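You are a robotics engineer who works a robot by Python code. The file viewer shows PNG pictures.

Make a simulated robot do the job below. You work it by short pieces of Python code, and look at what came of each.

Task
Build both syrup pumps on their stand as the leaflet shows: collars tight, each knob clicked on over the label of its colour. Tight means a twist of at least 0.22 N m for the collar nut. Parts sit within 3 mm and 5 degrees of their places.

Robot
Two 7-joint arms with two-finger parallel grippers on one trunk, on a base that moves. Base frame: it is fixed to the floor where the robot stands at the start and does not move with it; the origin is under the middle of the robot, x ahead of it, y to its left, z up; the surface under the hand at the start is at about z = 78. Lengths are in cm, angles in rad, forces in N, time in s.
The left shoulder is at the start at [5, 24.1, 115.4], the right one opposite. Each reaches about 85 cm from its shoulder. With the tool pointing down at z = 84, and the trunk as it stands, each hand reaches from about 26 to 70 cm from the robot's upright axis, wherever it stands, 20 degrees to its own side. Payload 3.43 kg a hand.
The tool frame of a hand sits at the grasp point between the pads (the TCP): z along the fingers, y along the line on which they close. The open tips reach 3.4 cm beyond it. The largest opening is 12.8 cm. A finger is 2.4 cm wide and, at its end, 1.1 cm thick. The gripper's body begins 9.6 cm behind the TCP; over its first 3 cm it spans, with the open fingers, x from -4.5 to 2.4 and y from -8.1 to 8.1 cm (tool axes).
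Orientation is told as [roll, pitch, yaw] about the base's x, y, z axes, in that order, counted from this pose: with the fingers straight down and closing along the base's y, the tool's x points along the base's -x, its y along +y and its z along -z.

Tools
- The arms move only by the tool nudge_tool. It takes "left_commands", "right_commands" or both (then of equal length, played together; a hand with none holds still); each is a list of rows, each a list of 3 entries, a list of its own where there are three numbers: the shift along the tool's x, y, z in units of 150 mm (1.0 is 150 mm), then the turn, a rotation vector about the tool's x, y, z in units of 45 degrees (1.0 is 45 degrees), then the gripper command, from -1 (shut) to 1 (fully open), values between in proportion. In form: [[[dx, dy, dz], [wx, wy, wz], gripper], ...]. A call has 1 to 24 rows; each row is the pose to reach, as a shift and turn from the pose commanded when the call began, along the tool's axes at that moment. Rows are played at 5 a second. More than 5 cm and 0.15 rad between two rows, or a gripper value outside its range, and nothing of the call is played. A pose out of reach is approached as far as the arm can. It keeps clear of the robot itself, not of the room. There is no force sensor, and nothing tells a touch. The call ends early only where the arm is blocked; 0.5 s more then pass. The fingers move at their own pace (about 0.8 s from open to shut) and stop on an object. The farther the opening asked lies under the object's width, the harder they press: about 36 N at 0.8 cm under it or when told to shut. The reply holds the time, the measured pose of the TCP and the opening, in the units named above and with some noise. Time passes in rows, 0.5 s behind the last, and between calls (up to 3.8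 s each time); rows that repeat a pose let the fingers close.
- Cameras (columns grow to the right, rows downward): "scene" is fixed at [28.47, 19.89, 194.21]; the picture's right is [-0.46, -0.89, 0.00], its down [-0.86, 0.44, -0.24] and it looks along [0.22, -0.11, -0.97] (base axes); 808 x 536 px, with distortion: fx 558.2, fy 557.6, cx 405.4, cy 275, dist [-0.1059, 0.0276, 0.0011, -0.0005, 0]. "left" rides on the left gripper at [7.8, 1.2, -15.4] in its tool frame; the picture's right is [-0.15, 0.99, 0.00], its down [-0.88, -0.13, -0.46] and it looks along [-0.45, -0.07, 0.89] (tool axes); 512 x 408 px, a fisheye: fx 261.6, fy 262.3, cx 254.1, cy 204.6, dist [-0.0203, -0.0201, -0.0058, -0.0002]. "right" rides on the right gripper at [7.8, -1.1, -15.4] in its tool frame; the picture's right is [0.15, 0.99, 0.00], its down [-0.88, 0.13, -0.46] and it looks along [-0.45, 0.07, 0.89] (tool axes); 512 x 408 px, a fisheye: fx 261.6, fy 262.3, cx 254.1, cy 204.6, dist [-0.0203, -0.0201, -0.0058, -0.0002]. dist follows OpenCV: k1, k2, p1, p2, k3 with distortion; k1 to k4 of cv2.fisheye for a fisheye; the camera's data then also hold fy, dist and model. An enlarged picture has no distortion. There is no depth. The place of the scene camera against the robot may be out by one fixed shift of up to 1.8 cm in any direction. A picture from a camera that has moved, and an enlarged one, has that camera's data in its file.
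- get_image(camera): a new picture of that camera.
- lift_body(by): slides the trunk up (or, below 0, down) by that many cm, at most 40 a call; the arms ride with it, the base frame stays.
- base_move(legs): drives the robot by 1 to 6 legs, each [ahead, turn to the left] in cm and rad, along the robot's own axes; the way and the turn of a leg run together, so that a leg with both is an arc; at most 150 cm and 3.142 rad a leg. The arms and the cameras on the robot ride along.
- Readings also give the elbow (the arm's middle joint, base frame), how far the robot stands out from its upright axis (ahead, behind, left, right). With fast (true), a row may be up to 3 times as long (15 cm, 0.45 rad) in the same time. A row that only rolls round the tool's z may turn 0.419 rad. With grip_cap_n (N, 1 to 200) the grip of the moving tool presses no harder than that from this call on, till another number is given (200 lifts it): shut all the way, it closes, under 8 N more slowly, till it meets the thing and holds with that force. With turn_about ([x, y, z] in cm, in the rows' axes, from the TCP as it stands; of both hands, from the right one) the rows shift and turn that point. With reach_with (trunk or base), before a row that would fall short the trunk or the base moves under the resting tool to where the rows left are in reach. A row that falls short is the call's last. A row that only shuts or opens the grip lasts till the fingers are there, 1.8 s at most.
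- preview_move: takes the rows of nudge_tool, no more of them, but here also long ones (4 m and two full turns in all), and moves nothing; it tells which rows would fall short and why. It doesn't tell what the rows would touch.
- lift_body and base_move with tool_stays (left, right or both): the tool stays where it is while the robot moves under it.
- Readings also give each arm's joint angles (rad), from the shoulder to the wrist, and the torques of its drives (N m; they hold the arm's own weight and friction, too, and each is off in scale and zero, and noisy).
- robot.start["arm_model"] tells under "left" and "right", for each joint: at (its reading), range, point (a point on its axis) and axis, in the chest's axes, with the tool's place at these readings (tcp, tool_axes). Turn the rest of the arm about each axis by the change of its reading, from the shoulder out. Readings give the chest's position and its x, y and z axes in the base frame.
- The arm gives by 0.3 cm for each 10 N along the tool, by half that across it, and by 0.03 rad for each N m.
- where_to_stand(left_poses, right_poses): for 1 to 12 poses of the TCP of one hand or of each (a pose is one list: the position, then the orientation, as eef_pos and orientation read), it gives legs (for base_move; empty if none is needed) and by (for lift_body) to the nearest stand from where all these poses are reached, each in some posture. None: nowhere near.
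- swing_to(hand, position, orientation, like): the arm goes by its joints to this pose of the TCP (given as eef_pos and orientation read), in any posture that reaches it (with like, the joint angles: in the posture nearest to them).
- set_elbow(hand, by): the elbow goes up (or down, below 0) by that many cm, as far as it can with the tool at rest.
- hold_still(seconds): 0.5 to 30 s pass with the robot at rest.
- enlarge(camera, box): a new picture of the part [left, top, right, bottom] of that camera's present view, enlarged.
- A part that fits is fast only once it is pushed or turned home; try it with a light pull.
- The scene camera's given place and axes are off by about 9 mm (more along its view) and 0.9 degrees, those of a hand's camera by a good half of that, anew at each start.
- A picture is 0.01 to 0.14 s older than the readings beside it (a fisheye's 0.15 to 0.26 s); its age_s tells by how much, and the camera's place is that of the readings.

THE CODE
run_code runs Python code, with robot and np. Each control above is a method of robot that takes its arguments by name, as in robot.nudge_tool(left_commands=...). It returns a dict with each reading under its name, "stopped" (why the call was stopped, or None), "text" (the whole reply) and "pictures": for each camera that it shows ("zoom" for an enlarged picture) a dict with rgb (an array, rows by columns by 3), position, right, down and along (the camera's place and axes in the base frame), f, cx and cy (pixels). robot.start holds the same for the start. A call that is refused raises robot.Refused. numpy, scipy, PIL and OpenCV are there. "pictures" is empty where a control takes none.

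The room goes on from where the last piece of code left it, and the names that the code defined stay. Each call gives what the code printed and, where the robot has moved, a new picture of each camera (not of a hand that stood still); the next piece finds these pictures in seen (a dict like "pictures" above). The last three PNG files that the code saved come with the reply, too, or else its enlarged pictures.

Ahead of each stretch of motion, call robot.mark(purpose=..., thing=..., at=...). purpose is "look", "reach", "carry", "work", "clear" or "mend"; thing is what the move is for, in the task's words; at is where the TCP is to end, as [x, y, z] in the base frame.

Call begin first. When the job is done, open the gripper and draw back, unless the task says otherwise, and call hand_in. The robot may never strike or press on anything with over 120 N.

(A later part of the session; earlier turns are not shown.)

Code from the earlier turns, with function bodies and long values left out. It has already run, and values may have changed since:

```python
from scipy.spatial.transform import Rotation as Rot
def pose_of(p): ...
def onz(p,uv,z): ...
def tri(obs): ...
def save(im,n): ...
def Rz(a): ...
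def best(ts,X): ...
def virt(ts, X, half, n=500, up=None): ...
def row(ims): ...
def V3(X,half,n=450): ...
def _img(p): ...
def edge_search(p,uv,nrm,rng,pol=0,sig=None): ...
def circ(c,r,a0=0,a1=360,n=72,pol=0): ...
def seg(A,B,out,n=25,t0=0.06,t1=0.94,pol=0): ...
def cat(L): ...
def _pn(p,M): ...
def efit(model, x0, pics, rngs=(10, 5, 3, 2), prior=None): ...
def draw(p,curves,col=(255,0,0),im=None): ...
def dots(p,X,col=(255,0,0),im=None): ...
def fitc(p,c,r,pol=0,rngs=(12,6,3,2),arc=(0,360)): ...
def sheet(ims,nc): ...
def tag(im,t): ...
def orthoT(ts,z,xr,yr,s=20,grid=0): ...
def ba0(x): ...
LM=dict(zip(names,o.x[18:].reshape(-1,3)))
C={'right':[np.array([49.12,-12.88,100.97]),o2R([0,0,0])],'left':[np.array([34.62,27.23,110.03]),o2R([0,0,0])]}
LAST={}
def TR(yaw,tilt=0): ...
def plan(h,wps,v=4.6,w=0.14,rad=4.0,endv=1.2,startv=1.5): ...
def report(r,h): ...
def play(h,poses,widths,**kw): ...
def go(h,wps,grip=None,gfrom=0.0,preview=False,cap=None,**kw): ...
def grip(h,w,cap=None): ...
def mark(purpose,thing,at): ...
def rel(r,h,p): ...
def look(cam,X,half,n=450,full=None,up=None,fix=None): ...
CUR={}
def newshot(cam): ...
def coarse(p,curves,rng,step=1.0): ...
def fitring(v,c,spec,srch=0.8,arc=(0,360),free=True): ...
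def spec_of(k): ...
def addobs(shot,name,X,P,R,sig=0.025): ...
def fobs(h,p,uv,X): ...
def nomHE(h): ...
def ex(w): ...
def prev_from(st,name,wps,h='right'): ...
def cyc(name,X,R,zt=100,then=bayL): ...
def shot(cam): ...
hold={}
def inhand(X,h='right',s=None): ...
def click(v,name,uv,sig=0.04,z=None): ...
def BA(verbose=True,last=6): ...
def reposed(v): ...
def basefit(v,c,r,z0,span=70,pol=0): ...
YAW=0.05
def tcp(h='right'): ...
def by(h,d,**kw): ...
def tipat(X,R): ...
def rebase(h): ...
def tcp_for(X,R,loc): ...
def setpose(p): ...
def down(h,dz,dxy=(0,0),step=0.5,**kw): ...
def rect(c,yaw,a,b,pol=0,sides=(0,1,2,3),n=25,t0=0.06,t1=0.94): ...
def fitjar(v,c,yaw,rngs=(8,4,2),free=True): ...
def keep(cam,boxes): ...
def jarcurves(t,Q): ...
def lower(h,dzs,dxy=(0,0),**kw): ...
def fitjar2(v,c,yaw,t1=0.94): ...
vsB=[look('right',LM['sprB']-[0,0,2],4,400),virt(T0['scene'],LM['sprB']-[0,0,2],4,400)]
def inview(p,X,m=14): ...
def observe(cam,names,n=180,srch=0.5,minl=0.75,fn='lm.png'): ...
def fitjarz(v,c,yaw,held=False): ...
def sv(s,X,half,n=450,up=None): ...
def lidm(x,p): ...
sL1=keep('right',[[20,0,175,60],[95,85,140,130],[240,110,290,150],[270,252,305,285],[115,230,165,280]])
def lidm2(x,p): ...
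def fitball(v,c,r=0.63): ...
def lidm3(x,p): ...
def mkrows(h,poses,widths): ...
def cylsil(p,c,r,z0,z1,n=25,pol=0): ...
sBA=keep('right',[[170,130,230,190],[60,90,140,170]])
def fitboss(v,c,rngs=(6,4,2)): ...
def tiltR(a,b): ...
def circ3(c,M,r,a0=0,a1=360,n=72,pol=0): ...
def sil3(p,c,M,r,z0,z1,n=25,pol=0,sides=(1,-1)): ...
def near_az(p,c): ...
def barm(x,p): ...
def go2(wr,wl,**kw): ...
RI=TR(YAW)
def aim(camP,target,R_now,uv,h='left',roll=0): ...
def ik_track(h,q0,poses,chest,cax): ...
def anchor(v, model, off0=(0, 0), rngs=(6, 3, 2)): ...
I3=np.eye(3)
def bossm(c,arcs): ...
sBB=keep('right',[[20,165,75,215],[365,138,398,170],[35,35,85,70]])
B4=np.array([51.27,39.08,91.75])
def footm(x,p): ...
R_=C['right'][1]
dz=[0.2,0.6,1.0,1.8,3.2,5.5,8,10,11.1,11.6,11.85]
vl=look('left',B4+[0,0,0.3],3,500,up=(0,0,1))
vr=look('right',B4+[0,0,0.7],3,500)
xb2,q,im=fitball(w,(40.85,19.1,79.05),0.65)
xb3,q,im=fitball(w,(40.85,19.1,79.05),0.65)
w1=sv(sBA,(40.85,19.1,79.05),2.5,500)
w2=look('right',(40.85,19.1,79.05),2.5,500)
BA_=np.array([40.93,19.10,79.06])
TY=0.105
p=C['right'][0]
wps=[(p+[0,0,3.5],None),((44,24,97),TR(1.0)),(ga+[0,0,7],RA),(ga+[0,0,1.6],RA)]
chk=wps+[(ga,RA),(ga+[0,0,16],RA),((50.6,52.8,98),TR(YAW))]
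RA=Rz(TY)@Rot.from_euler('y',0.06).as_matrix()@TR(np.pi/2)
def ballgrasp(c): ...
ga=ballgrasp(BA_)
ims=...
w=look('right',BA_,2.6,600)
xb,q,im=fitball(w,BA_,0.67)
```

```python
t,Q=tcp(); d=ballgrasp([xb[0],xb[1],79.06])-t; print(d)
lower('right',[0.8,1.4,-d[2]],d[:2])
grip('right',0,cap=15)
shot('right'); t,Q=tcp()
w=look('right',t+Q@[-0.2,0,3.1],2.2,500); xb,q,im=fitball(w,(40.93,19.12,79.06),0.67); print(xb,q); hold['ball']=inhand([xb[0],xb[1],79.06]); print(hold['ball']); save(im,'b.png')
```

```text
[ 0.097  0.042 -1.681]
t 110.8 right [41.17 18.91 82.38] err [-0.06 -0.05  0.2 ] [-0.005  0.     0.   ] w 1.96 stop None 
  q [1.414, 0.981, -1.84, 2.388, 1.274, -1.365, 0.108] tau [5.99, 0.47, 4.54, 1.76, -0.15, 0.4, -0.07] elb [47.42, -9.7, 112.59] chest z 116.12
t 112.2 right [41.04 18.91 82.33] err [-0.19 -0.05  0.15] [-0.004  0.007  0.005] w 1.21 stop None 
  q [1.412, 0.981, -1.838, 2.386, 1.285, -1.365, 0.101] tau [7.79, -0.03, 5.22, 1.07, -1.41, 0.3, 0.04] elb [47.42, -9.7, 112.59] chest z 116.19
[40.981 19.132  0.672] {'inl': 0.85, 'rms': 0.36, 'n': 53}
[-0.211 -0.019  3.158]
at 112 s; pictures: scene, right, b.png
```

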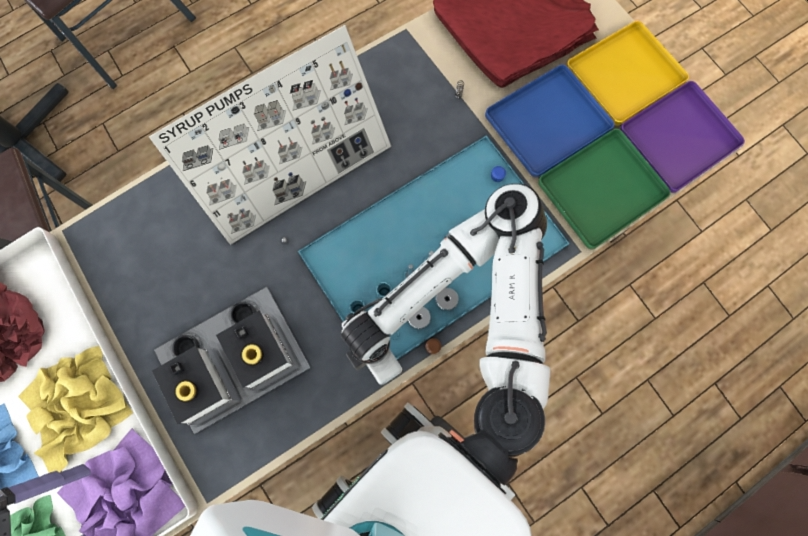

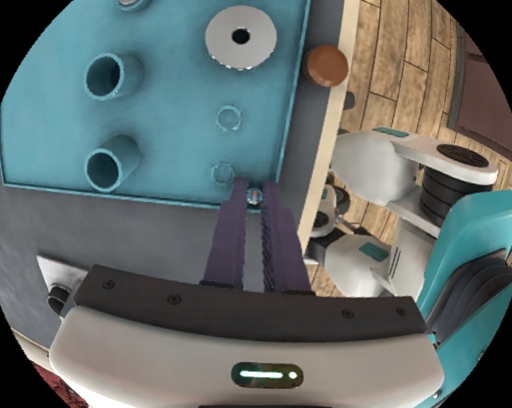

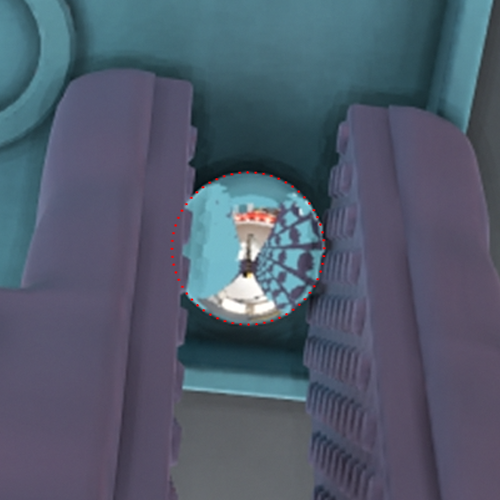

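```python
mark('carry','ball',[50.6,52.7,96.4])
lower('right',[-0.4,-1.0,-1.8])
shot('right'); shot('left'); t,Q=tcp(); c=t+Q@hold['ball']
w=look('right',c,2.2,500); xb,q,im=fitball(w,c,0.67); print(xb,q,inhand([xb[0],xb[1],c[2]]))
w2=look('left',c,2.5,500,up=(0,0,1))
save(row([im,dots(w2,[c])]),'b.png')
```

```text
t 113.3 right [41.26 18.85 83.81] err [ 0.03 -0.11 -0.17] [-0.004 -0.003  0.004] w 1.21 stop None 
  q [1.443, 0.993, -1.808, 2.412, 1.323, -1.395, 0.106] tau [7.51, 0.57, 6.31, 2.17, 0.09, -0.11, -0.03] elb [47.34, -10.15, 113.14] chest z 116.05
[41.047 19.072  0.631] {'inl': 0.54, 'rms': 0.49, 'n': 59} [-0.164 -0.004  3.159]
at 113 s; pictures: scene, right, b.png
```

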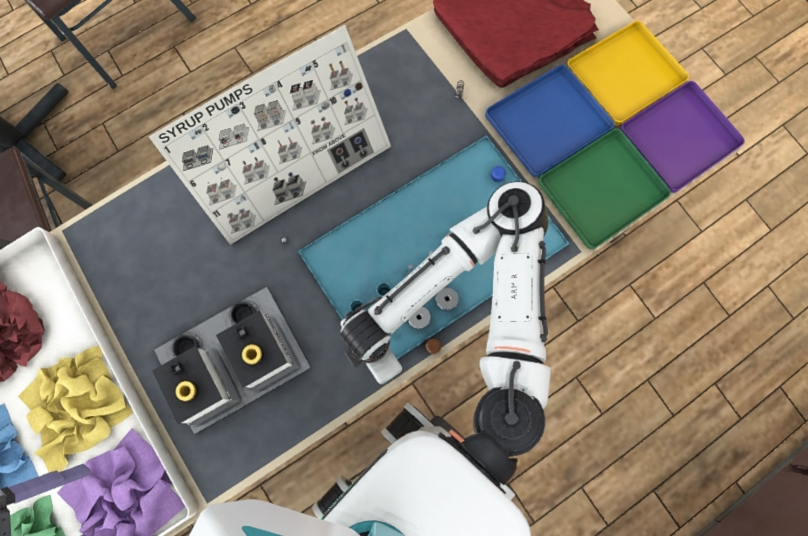

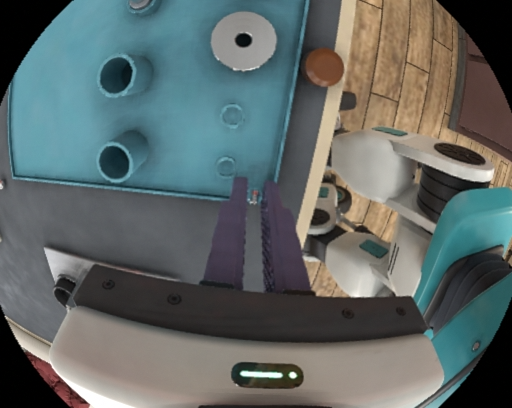

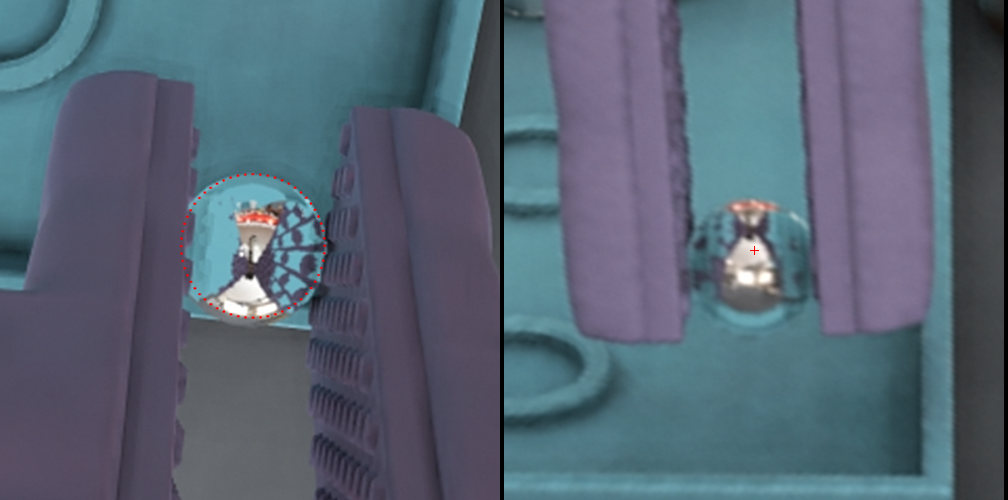

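```python
hold['ball']=np.array([-0.21,0,3.13])
pb=tcp_for(LM['bar3']+[0,0,0.8],RI,hold['ball']); p=C['right'][0]
mark('carry','ball',pb)
go('right',[((42,21,97),TR(1.25)),((47,42,99.5),TR(0.35)),(pb+[0,0,2.2],RI),(pb,RI)],rad=4,v=4.0)
shot('right'); shot('left'); t,Q=tcp(); c=t+Q@hold['ball']
vl=look('left',LM['bar3']+[0,0,0.4],2.6,550,up=(0,0,1)); vr=look('right',LM['bar3']+[0,0,0.4],2.6,550)
def flm(c): return lambda p:[circ(c,1.7,n=90),circ(c,1.07,n=50)]
save(row([dots(w,[c],im=draw(w,flm(LM['bar3'])(w))) for w in(vl,vr)]),'a.png')
```

```text
t 116.8 right [50.47 52.58 96.45] err [ 0.11 -0.06 -0.21] [-0.008 -0.003 -0.   ] w 1.21 stop None 
  q [1.744, -0.122, -1.676, 1.108, 1.778, -1.541, 1.51] tau [13.04, 0.99, 6.48, -0.37, -0.11, 0.16, 0.12] elb [48.35, 22.7, 120.82] chest z 115.76
at 117 s; pictures: scene, right, a.png
```

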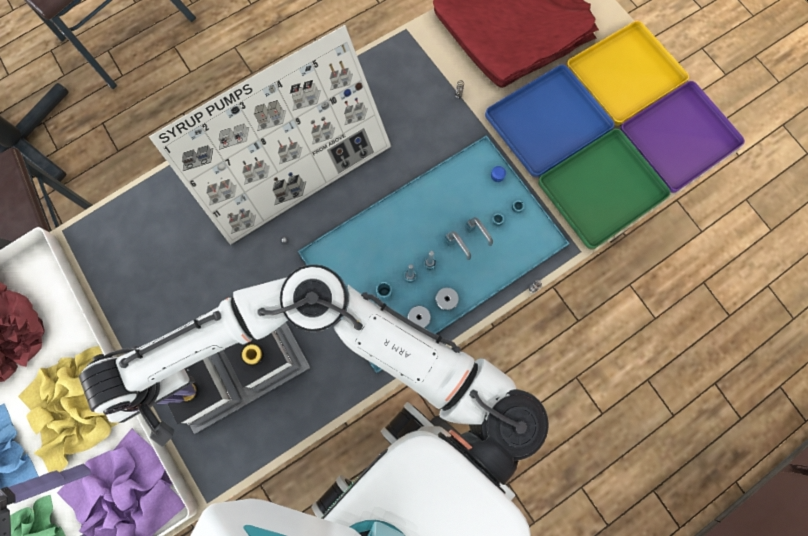

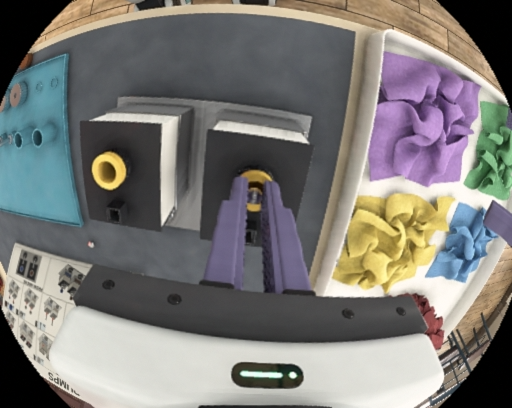

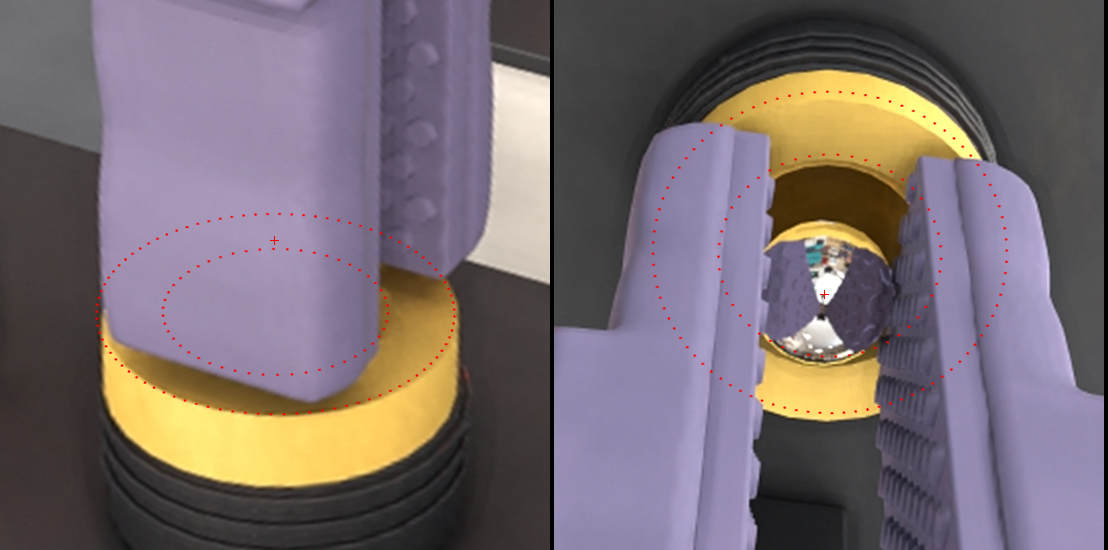

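```python
lower('right',[0.2],(0.08,0.0))
mark('clear','ball',C['right'][0])
grip('right',2.2)
shot('right'); vr=look('right',LM['bar3']+[0,0,0.4],2.6,450); shot('left'); vl=look('left',LM['bar3']+[0,0,-3],12,450,up=(0,0,1))
save(row([vr['rgb'],vl['rgb']]),'a.png')
ims=[]
for s in (sBB,sL1):
    w=sv(s,LM['ballB'],1.6,300); xb,q,im=fitball(w,(73.4,25.4,78.6),0.67); print(s,xb,q); ims.append(im); addobs(w['shot'],'ballB',[xb[0],xb[1],78.6],w['P'],w['R']@w['Rrel'].T,0.04)
BA(False); print(LM['ballB'],LM['matNR'])
```

```text
t 117.3 right [50.33 52.61 96.4 ] err [-0.11 -0.03 -0.06] [-0.004 -0.001  0.003] w 1.21 stop None 
  q [1.74, -0.12, -1.677, 1.112, 1.775, -1.538, 1.51] tau [12.67, 0.68, 6.93, -0.85, -0.12, 0.14, 0.14] elb [48.25, 22.83, 120.56] chest z 115.75
t 117.8 right [50.33 52.62 96.39] err [-0.11 -0.02 -0.07] [-0.004 -0.001  0.003] w 2.21 stop None 
  q [1.74, -0.12, -1.677, 1.112, 1.775, -1.538, 1.51] tau [13.32, 0.72, 6.76, -0.53, -0.1, 0.01, 0.02] elb [48.25, 22.83, 120.56] chest z 115.75
43 [73.399 25.299  0.634] {'inl': 0.49, 'rms': 0.45, 'n': 59}
22 [73.336 25.348  0.658] {'inl': 0.67, 'rms': 0.44, 'n': 60}
[73.435 25.393 78.452] [ 41.425 -31.011  77.818]
at 118 s; pictures: scene, right, a.png
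```

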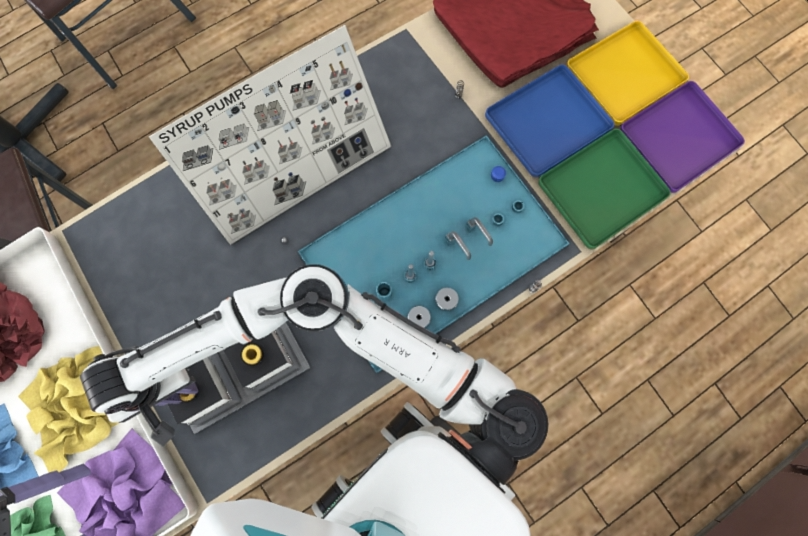

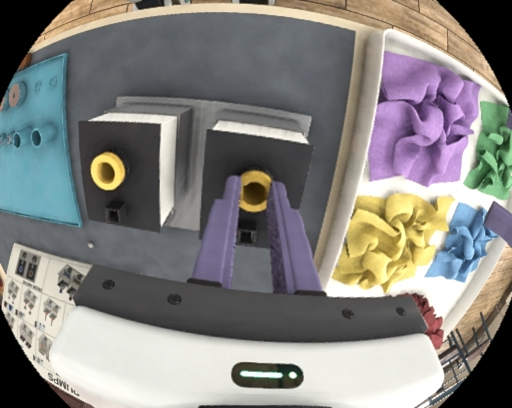

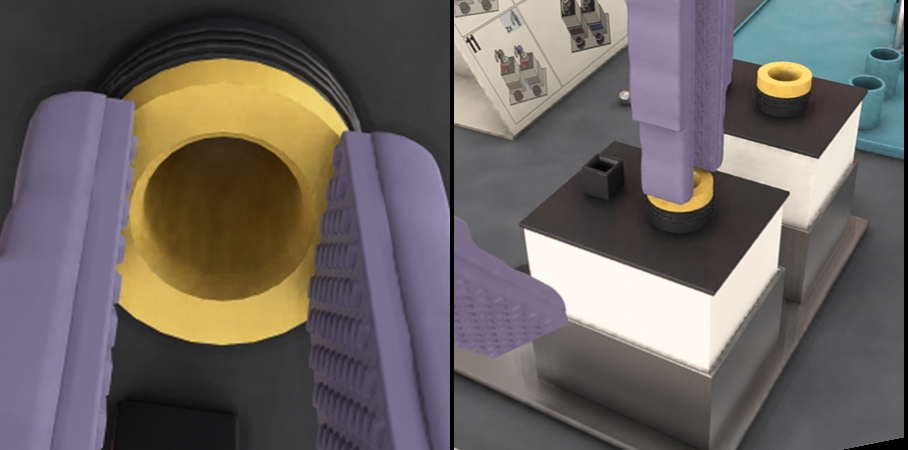

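```python
BB=np.array([73.42,25.38,78.58]); gb=np.array([BB[0],BB[1],78.17+3.4]); p=C['right'][0]
mark('reach','ball',gb)
go('right',[(p+[0,0,2.8],None),((68,33,97),RI),(gb+[0,0,7],RI),(gb+[0,0,1.9],RI)],grip=2.6,gfrom=1,rad=4)
shot('right'); observe('right',['cup3','h1','h2'],fn=None); 
w=look('right',BB,2.4,500); xb,q,im=fitball(w,BB,0.67); print(xb,q); save(im,'b.png')
addobs(w['shot'],'ballB',[xb[0],xb[1],BB[2]],*pose_of(CUR['right']),0.02); BA(last=1); print(LM['ballB'],inhand(LM['ballB']))
```

```text
t 121.0 right [73.38 25.45 83.35] err [-0.04  0.07 -0.12] [-0.006 -0.003  0.004] w 2.62 stop None 
  q [1.494, 0.483, -1.751, 0.993, 1.627, -1.358, 0.798] tau [15.46, 0.47, 6.35, 0.46, -0.19, 0.16, 0.04] elb [52.38, 5.05, 113.37] chest z 115.81
[73.405 25.395  0.67 ] {'inl': 1.0, 'rms': 0.31, 'n': 60}
HE l [ 0.485 -0.204 -0.308 -0.006  0.006  0.002] r [ 1.037 -0.158 -0.431 -0.005 -0.001 -0.001] sd [0.025 0.016 0.049] fing [1.17  3.399 0.063]
off {('left', 1): [0.033, -0.066, -0.036, 0.0], ('right', 1): [-0.019, -0.013, -0.014, 0.0]}
  60 right true-read [ 0.003 -0.057  0.114  0.     0.    -0.   ] true-cmd [-0.04  0.01 -0.01]
worst [(6, 'oRFR', 0.08), (13, 'oRFR', 0.08), (13, 'cup3', 0.04), (0, 'boss2', 0.04), (5, 'barB', 0.04), (6, 'oRNL', 0.06)] median 0.015
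[73.441 25.405 78.435] [-0.045  0.037  5.029]
at 121 s; pictures: scene, right, b.png
```

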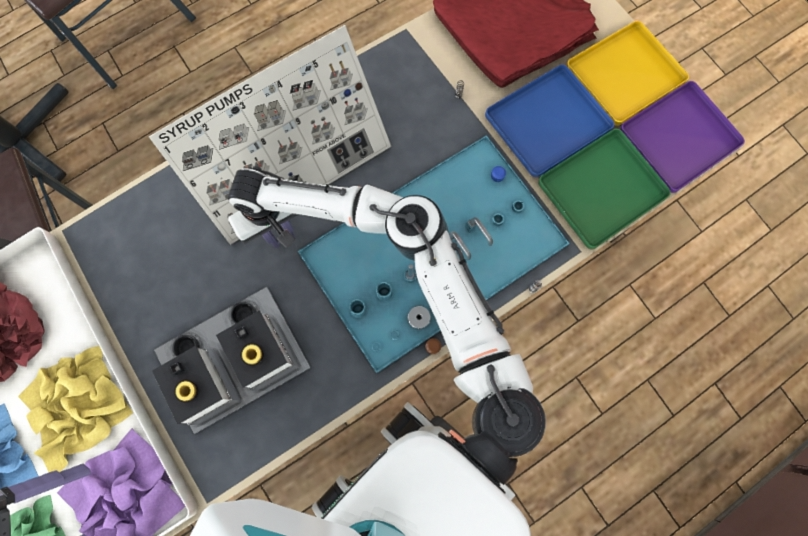

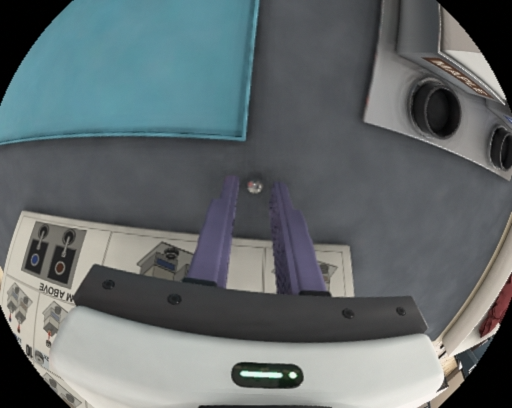

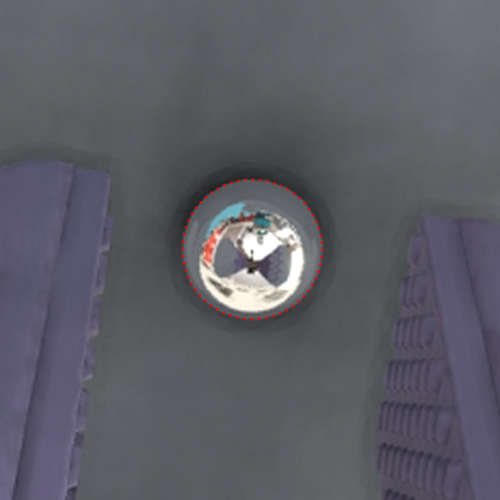

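```python
lower('right',[0.9,1.6,1.98],(0.04,0.02))
grip('right',0,cap=15)
shot('right'); t,Q=tcp(); c=np.array([73.43,25.4,78.5])
w=look('right',c,2.2,400); xb,q,im=fitball(w,c,0.67); hold['ball']=inhand([xb[0],xb[1],c[2]]); print(xb,q,hold['ball']); save(im,'b.png')
assert 1.05<LAST['right_grip_width']<1.45
pb=tcp_for(LM['bar4']+[0.05,0,0.8],RI,hold['ball']); p=C['right'][0]
mark('carry','ball',pb)
go('right',[(p+[0,0,4],RI),((63,33,99),RI),(pb+[0,0,2.4],RI),(pb,RI)],rad=4,v=4.0)
shot('right'); shot('left'); t,Q=tcp(); c=t+Q@hold['ball']
vl=look('left',LM['bar4']+[0,0,0.4],2.6,550,up=(0,0,1)); vr=look('right',LM['bar4']+[0,0,0.4],2.6,550)
save(row([dots(w,[c],im=draw(w,flm(LM['bar4'])(w))) for w in(vl,vr)]),'a.png')
```

```text
t 122.0 right [73.56 25.34 81.51] err [ 0.1  -0.06  0.02] [-0.006 -0.003  0.004] w 2.62 stop None 
  q [1.457, 0.469, -1.749, 0.962, 1.614, -1.328, 0.784] tau [14.86, 0.3, 6.29, 0.43, -0.19, 0.12, 0.14] elb [52.91, 4.91, 112.47] chest z 115.81
t 123.4 right [73.56 25.33 81.49] err [ 0.1  -0.07 -0.  ] [-0.006 -0.003  0.004] w 1.23 stop None 
  q [1.457, 0.469, -1.749, 0.962, 1.614, -1.328, 0.785] tau [15.21, -0.23, 6.26, 0.37, -0.08, 0.03, 0.03] elb [52.91, 4.91, 112.47] chest z 115.81
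[73.444 25.371  0.642] {'inl': 0.66, 'rms': 0.45, 'n': 59} [0.046 0.005 2.99 ]
t 126.1 right [51.24 39.1  96.3 ] err [ 0.02  0.04 -0.2 ] [-0.008 -0.004  0.003] w 1.23 stop None 
  q [1.775, 0.339, -1.682, 1.682, 1.756, -1.515, 1.616] tau [12.07, 0.78, 8.34, -0.36, 0.1, 0.12, -0.02] elb [52.06, 8.95, 121.55] chest z 115.6
at 126 s; pictures: scene, right, b.png, a.png
```

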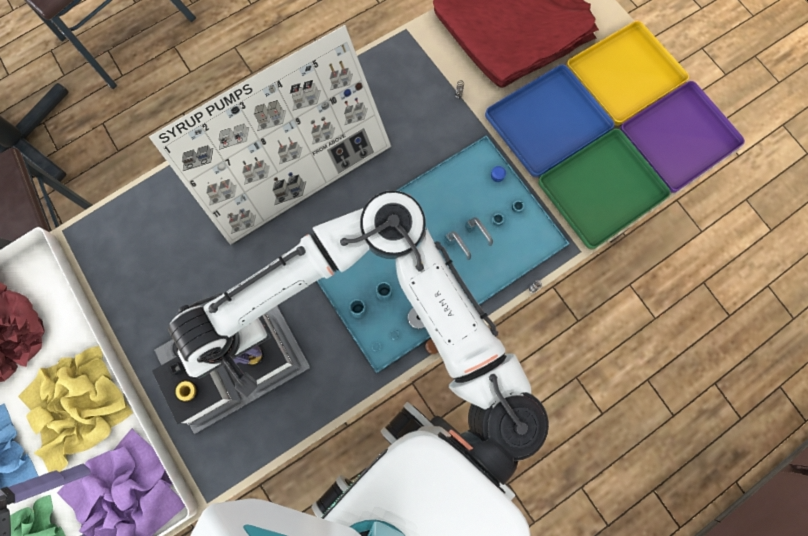

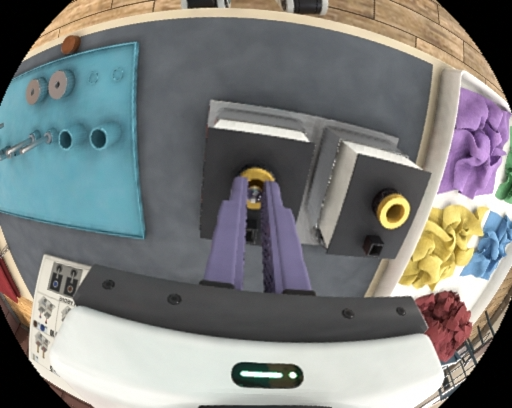

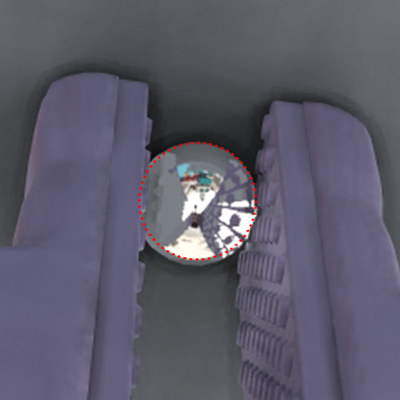

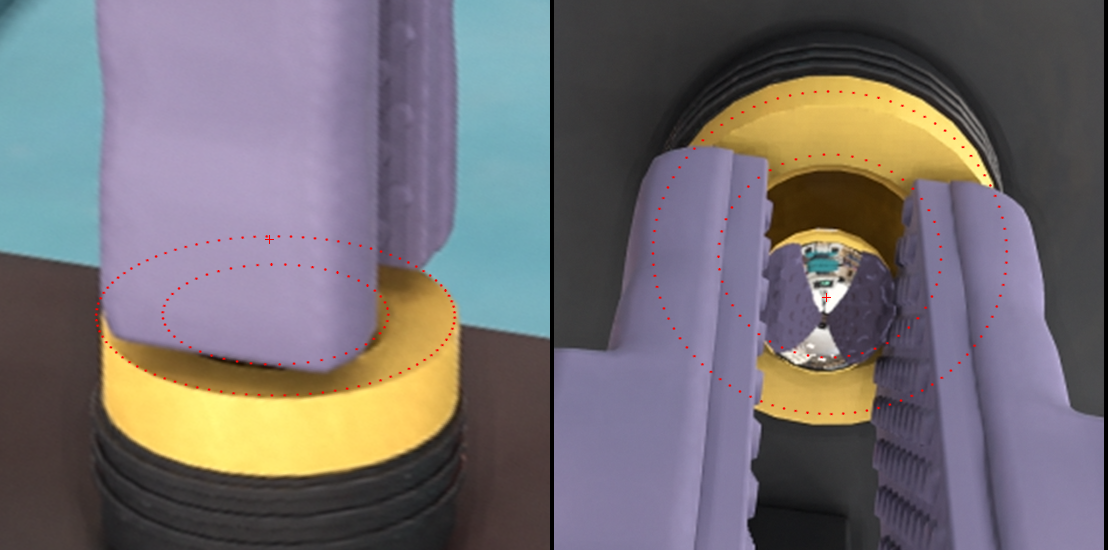

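```python
lower('right',[0.2],(0.03,0.0))
mark('clear','ball',C['right'][0])
grip('right',2.2)
shot('right'); vr=look('right',LM['bar4']+[0,0,0.4],2.6,400); save(vr['rgb'],'c.png')
shot('left'); shot('scene')
SA=np.array([39.25,-17.07,80.2]); SB=np.array([87.4,-25.65,80.2])
va=[sv(2,SA,3.2,400,up=(0,0,1)),look('scene',SA,3.2,400,up=(0,0,1)),sv(3,SA,3.2,400),look('left',SA,3.2,400,up=(0,0,1))]
vb=[sv(sBB,SB,3.2,400,up=(0,0,1)),look('scene',SB,3.2,400,up=(0,0,1)),reposed(vsB[0]),look('left',SB,3.2,400,up=(0,0,1))]
def cylm(p,c,r,h,M=I3): return sil3(p,np.array(c),M,r,0,h,20)+[circ3(np.array(c),M,r,n=30),circ3(np.array(c)+M@[0,0,h],M,r,n=30)]
def tryc(w,c,r,h):
    try: return draw(w,cylm(w,c,r,h))
    except Exception: return w['rgb']
save(sheet([tryc(w,(SA[0],SA[1],78.0),0.85,4.5) for w in va]+[tryc(w,(SB[0],SB[1],78.0),0.85,4.5) for w in vb],4),'a.png')
```

```text
t 126.6 right [51.14 39.09 96.19] err [-0.11  0.03 -0.11] [-0.005 -0.001  0.004] w 1.23 stop None 
  q [1.772, 0.34, -1.684, 1.684, 1.752, -1.511, 1.616] tau [12.23, 0.39, 7.69, -0.44, -0.13, 0.05, 0.05] elb [51.85, 9.01, 121.24] chest z 115.6
t 127.4 right [51.14 39.09 96.19] err [-0.11  0.03 -0.11] [-0.005 -0.001  0.004] w 2.24 stop None 
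  q [1.772, 0.34, -1.684, 1.684, 1.752, -1.511, 1.616] tau [12.15, 0.18, 7.8, -0.72, -0.07, -0.03, 0.06] elb [51.85, 9.01, 121.24] chest z 115.6
at 127 s; pictures: scene, right, c.png, a.png
```

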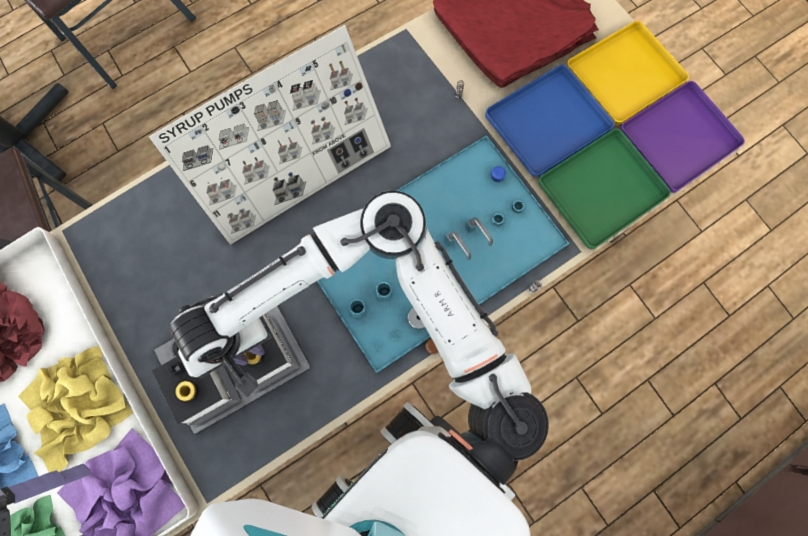

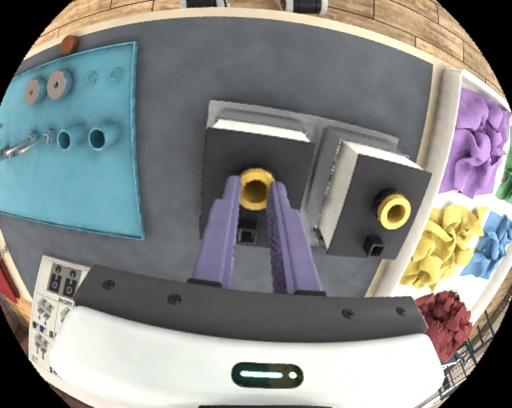

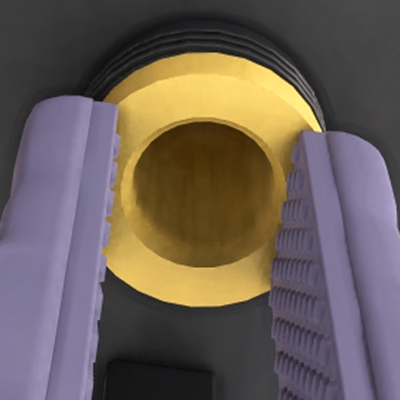

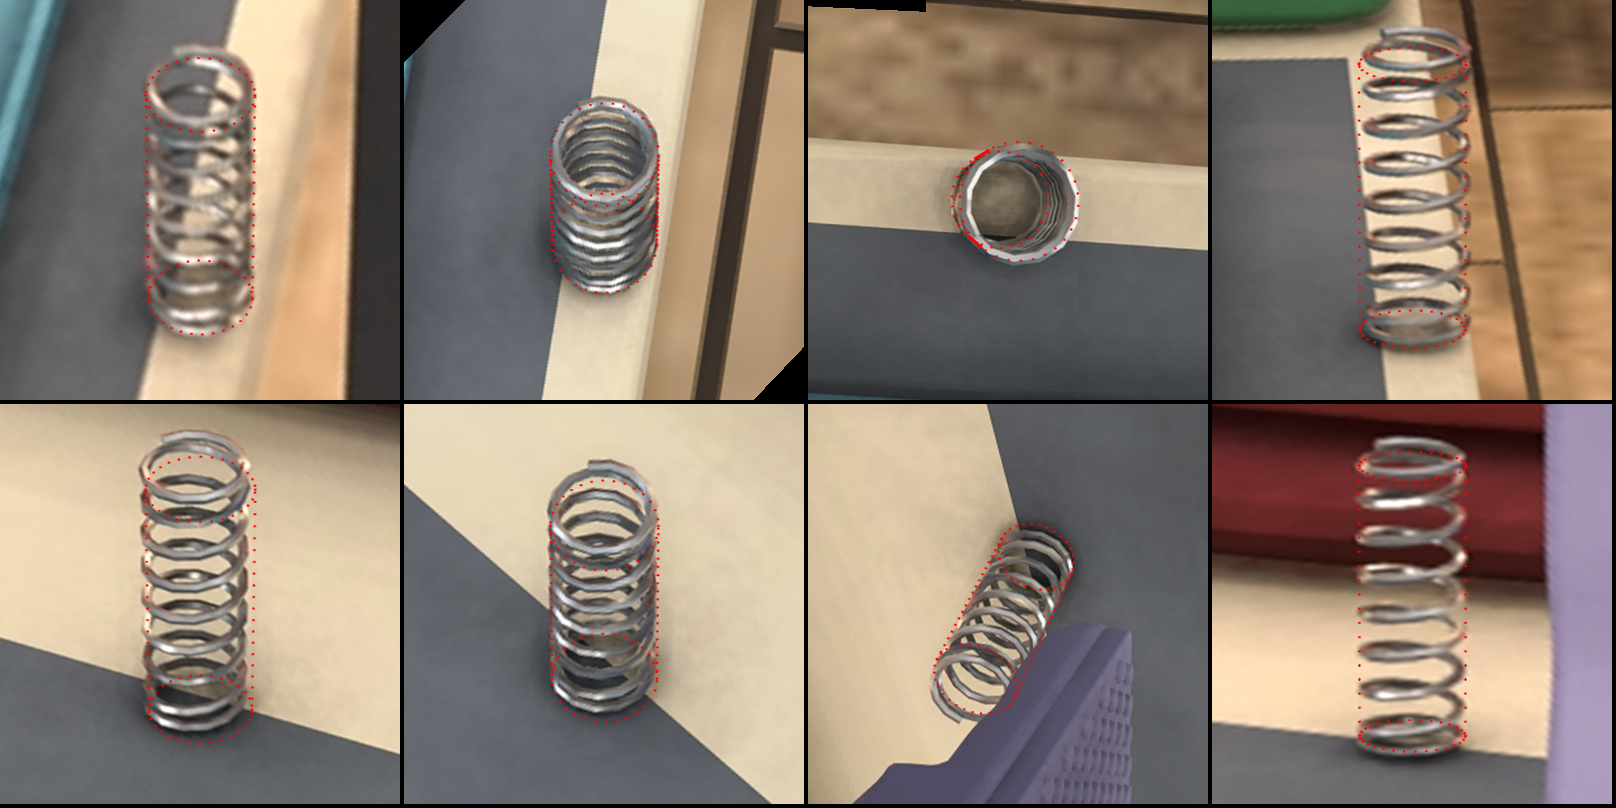

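```python
def prevs(h,wps): 
    R_=C[h][1]; ps=[]
    for a,R in wps: R_=R_ if R is None else R; ps.append((np.array(a,float),R_,0))
    return robot.preview_move(**{h+'_commands':mkrows(h,ps,[3]*len(ps))})['text']
RS=TR(-0.15); gs=np.array([39.26,-17.07,81.3+3.4]); p=C['right'][0]
wps=[(p+[0,0,2.5],None),((46,10,97),TR(0)),(gs+[0,0,7],RS),(gs+[0,0,2.5],RS)]
tx=prevs('right',wps+[(gs,RS),(gs+[0,0,12],RS),((46,15,102),RI),((50.6,52.7,102),RI)]); print(tx); assert 'every' in tx
mark('reach','spring',gs)
go('right',wps,grip=3.2,gfrom=1,rad=4)
shot('right'); observe('right',['sh1','sh2','col1','col2'],fn=None); BA(last=1)
w=look('right',(39.26,-17.07,81),3,600); save(tryc(w,(39.26,-17.07,78),0.85,4.8),'a.png'); print(inhand((39.26,-17.07,82.8)))
```

```text
every row is in reach
t 131.1 right [ 39.33 -17.11  87.27] err [ 0.07 -0.04  0.07] [-0.003 -0.003  0.003] w 3.21 stop None 
  q [1.698, 2.382, -1.796, 2.231, 1.41, -1.518, 0.351] tau [-3.58, -0.66, 7.52, 1.38, -0.13, 0.07, -0.07] elb [9.76, -21.36, 112.76] chest z 115.87
HE l [ 0.488 -0.204 -0.312 -0.006  0.006  0.002] r [ 1.038 -0.16  -0.434 -0.005 -0.001 -0.001] sd [0.025 0.016 0.049] fing [1.17  3.397 0.063]
off {('left', 1): [0.033, -0.067, -0.034, 0.0], ('right', 1): [-0.016, -0.015, -0.009, 0.001]}
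  67 right true-read [-0.028  0.008 -0.054  0.    -0.    -0.   ] true-cmd [ 0.04 -0.03  0.02]
worst [(6, 'oRFR', 0.08), (13, 'cup3', 0.04), (13, 'oRFR', 0.08), (0, 'boss2', 0.04), (5, 'barB', 0.04), (6, 'oRNL', 0.06)] median 0.015
[0.06  0.037 4.416]
at 131 s; pictures: scene, right, a.png
```

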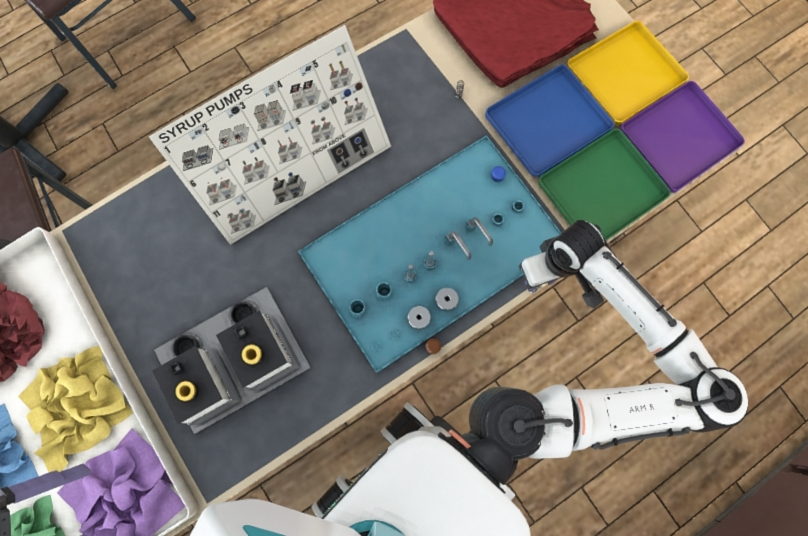

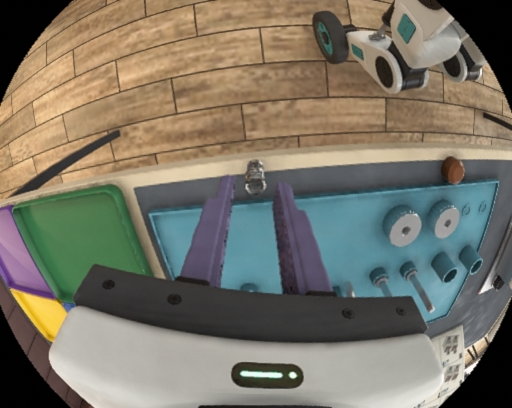

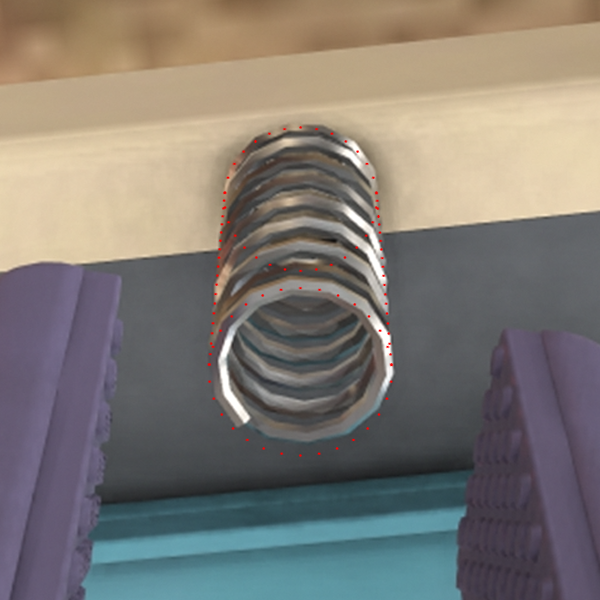

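```python
lower('right',[1.2,2.2,2.7],(-0.04,0.04))
grip('right',0,cap=12)
shot('right'); hold['spr']=inhand((39.26,-17.07,78.0)); print(hold['spr'])
w=look('right',(39.26,-17.07,81),3,450); save(tryc(w,(39.26,-17.07,78),0.85,4.6),'b.png')
assert 1.4<LAST['right_grip_width']<1.85
B3=np.array([50.62,52.68,92.68]); ps=tcp_for(B3+[0,0,0.6],RI,hold['spr']); p=C['right'][0]
mark('carry','spring',ps-[0,0,3.2])
go('right',[(p+[0.5,0,7],RS),((46,15,101.5),RI),(ps+[0,0,1.8],RI),(ps,RI)],rad=4)
shot('right'); shot('left'); t,Q=tcp(); c=t+Q@hold['spr']
vl=look('left',B3+[0,0,1.2],3,600,up=(0,0,1)); vr=look('right',B3+[0,0,0.8],2.6,600)
save(row([draw(w,cylm(w,c,0.85,4.6),(0,0,255),draw(w,flm(B3)(w))) for w in(vl,vr)]),'a.png')
```

```text
t 132.1 right [ 39.41 -17.06  84.51] err [ 0.19 -0.03  0.01] [-0.003 -0.003  0.003] w 3.21 stop None 
  q [1.716, 2.377, -1.902, 2.21, 1.344, -1.449, 0.353] tau [-3.09, -0.78, 7.13, 1.95, -0.11, 0.09, -0.03] elb [9.76, -20.89, 111.92] chest z 115.92
t 133.8 right [ 39.38 -17.07  84.51] err [ 0.16 -0.04  0.01] [-0.003 -0.003  0.002] w 1.67 stop None 
  q [1.716, 2.377, -1.902, 2.21, 1.344, -1.449, 0.353] tau [-2.92, -1.17, 7.09, 2.17, -0.11, 0.03, 0.06] elb [9.47, -21.3, 112.12] chest z 115.92
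[ 0.007 -0.011  6.502]
t 138.2 right [50.46 52.72 99.77] err [-0.17  0.03 -0.01] [-0.006 -0.001 -0.   ] w 1.67 stop None 
  q [1.723, -0.129, -1.543, 1.077, 1.698, -1.655, 1.503] tau [13.45, 1.39, 6.66, 0.26, -0.17, 0.17, 0.08] elb [47.84, 22.83, 120.82] chest z 116.05
at 138 s; pictures: scene, right, b.png, a.png
```

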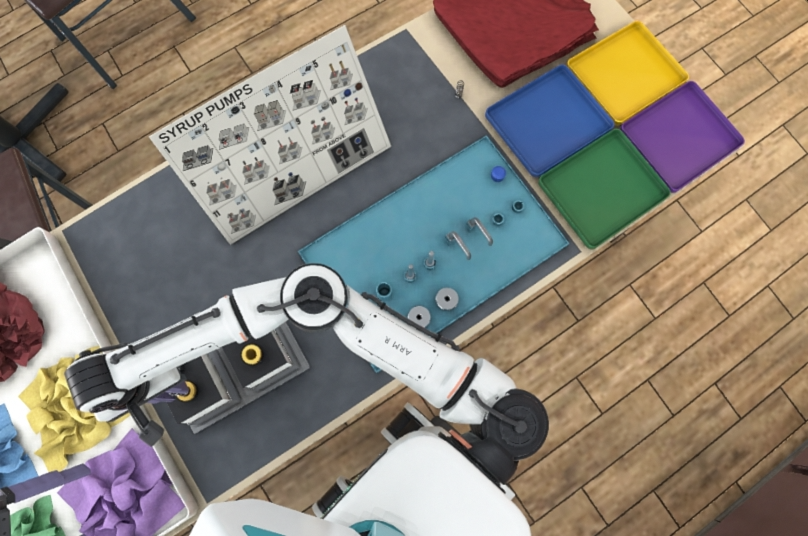

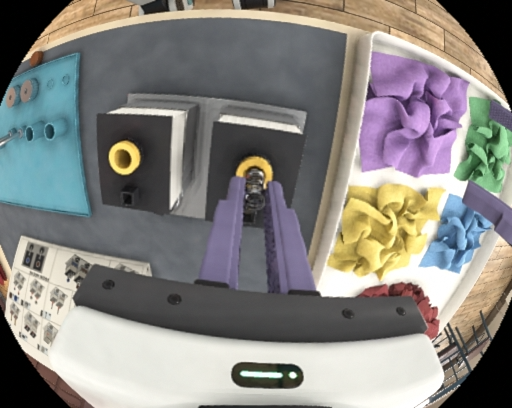

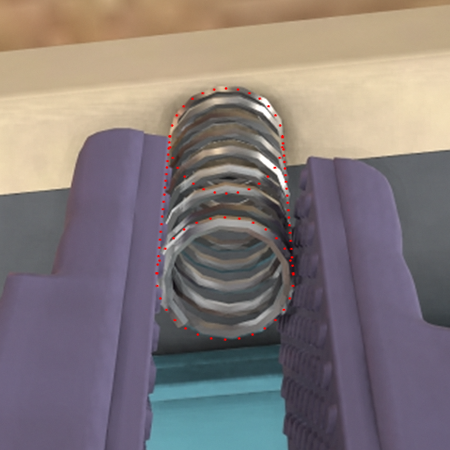

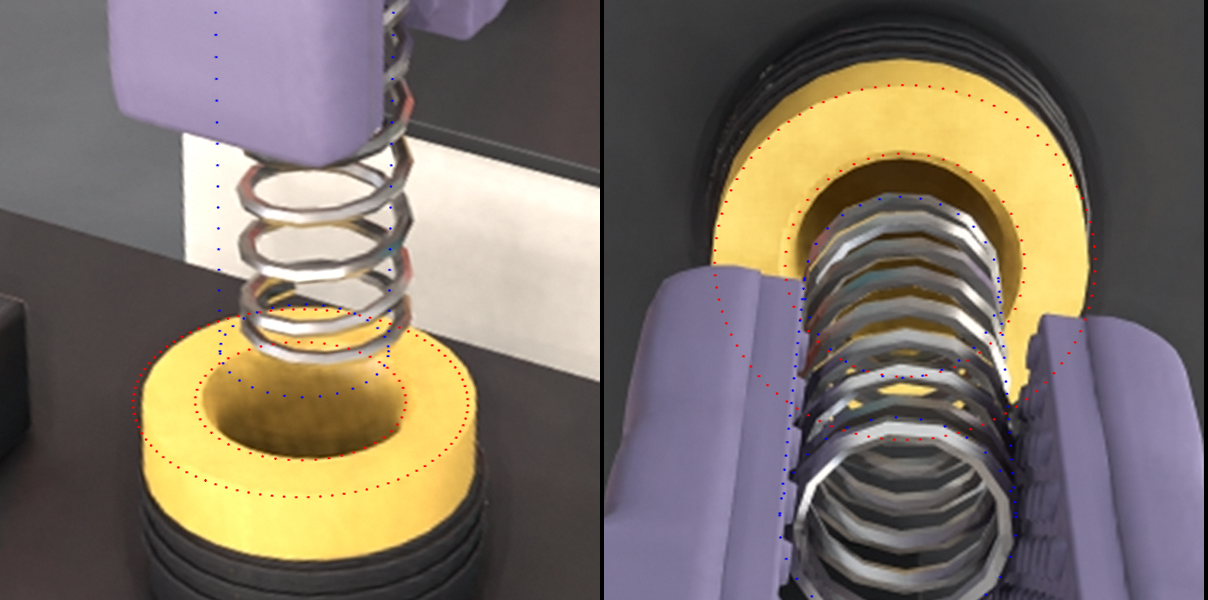

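```python
def flanchor(c):
    def m(p):
        a=near_az(p,c); P=pose_of(p)[0]; steep=(P[2]-c[2])/np.linalg.norm(P-c)>0.8; c_=np.array(c)
        if steep: return [circ(c_-[0,0,0.77],1.7,a-65,a+65,60,-1)]
        return [circ(c_-[0,0,0.77],1.7,a-70,a+70,40,-1)]+sil3(p,c_,I3,1.7,-0.65,-0.1,12,-1)
    return m
def autoanchor(v,m,srch=25):
    o=coarse(v,m(v),srch,1); return anchor(v,m,o,(4,2))
print(autoanchor(vl,flanchor(B3)),autoanchor(vr,flanchor(B3)))
X,e=tri([(vl,(326,318)),(vr,(297,285))]); print(X,e,X-B3)
save(row([draw(w,cylm(w,X,0.85,4.6),(0,0,255),draw(w,flm(B3)(w)+flanchor(B3)(w))) for w in(vl,vr)]),'a.png')
```

```text
(array([ 8.5, -0.3]), 0.98) (array([-4.3,  1. ]), 0.95)
[50.408 52.652 93.705] [0.023, 0.023] [-0.212 -0.028  1.025]
at 138 s; pictures: a.png
```

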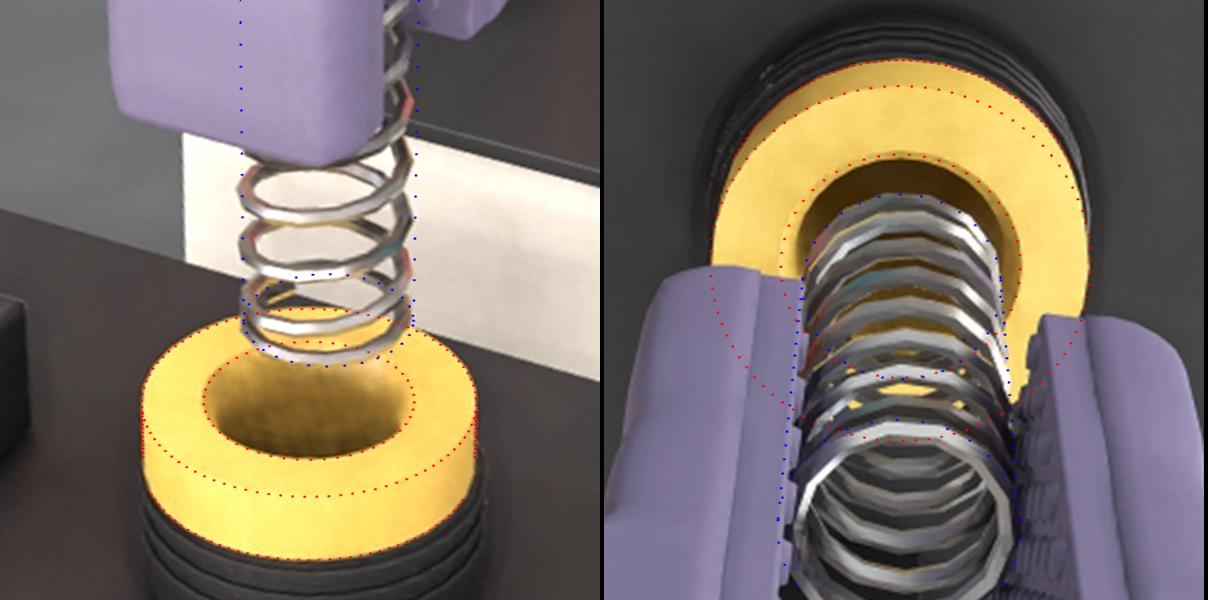

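```python
lower('right',[0.3,0.8,1.4,2.4,3.2],(0.2,0.03))
shot('left'); v1=look('left',B3+[0,0,1.0],3,400,up=(0,0,1))
assert LAST['right_eef_pos'][2]-C['right'][0][2]<0.3
mark('clear','spring',C['right'][0])
grip('right',3.0)
shot('right'); shot('left'); vr=look('right',B3,2.6,400); vl=look('left',B3+[0,0,1.0],3,400,up=(0,0,1))
save(row([v1['rgb'],vl['rgb'],vr['rgb']]),'a.png')
RSB=TR(-0.46,0.68); gsb=tipat((87.46,-25.63,81.25),RSB); RSP=TR(YAW,0.68)
p=C['right'][0]
wps=[(p+[0,0,2.5],None),((66,5,98),TR(-0.2,0.4)),(gsb+[-2.5,1.2,6.5],RSB),(gsb+[0,0,2.8],RSB)]
print(prevs('right',wps+[(gsb,RSB),(gsb+[-2,1,8],RSB),((60,15,101),RSP),((49,39,100),RSP),((49,39,96),RSP)]))
```

```text
t 139.7 right [50.75 52.73 96.36] err [-0.08  0.01 -0.22] [-0.004 -0.003 -0.   ] w 1.67 stop None 
  q [1.693, -0.12, -1.6, 1.096, 1.695, -1.59, 1.506] tau [12.94, 0.52, 6.95, -0.02, -0.16, 0.14, -0.01] elb [48.26, 22.86, 119.39] chest z 115.72
t 140.2 right [50.75 52.73 96.35] err [-0.08  0.01 -0.23] [-0.004 -0.003 -0.   ] w 2.94 stop None 
  q [1.691, -0.12, -1.6, 1.096, 1.695, -1.588, 1.506] tau [13.33, 0.78, 7.11, 0.14, -0.04, -0.03, 0.01] elb [48.26, 22.86, 119.39] chest z 115.72
every row is in reach
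at 140 s; pictures: scene, right, a.png
```

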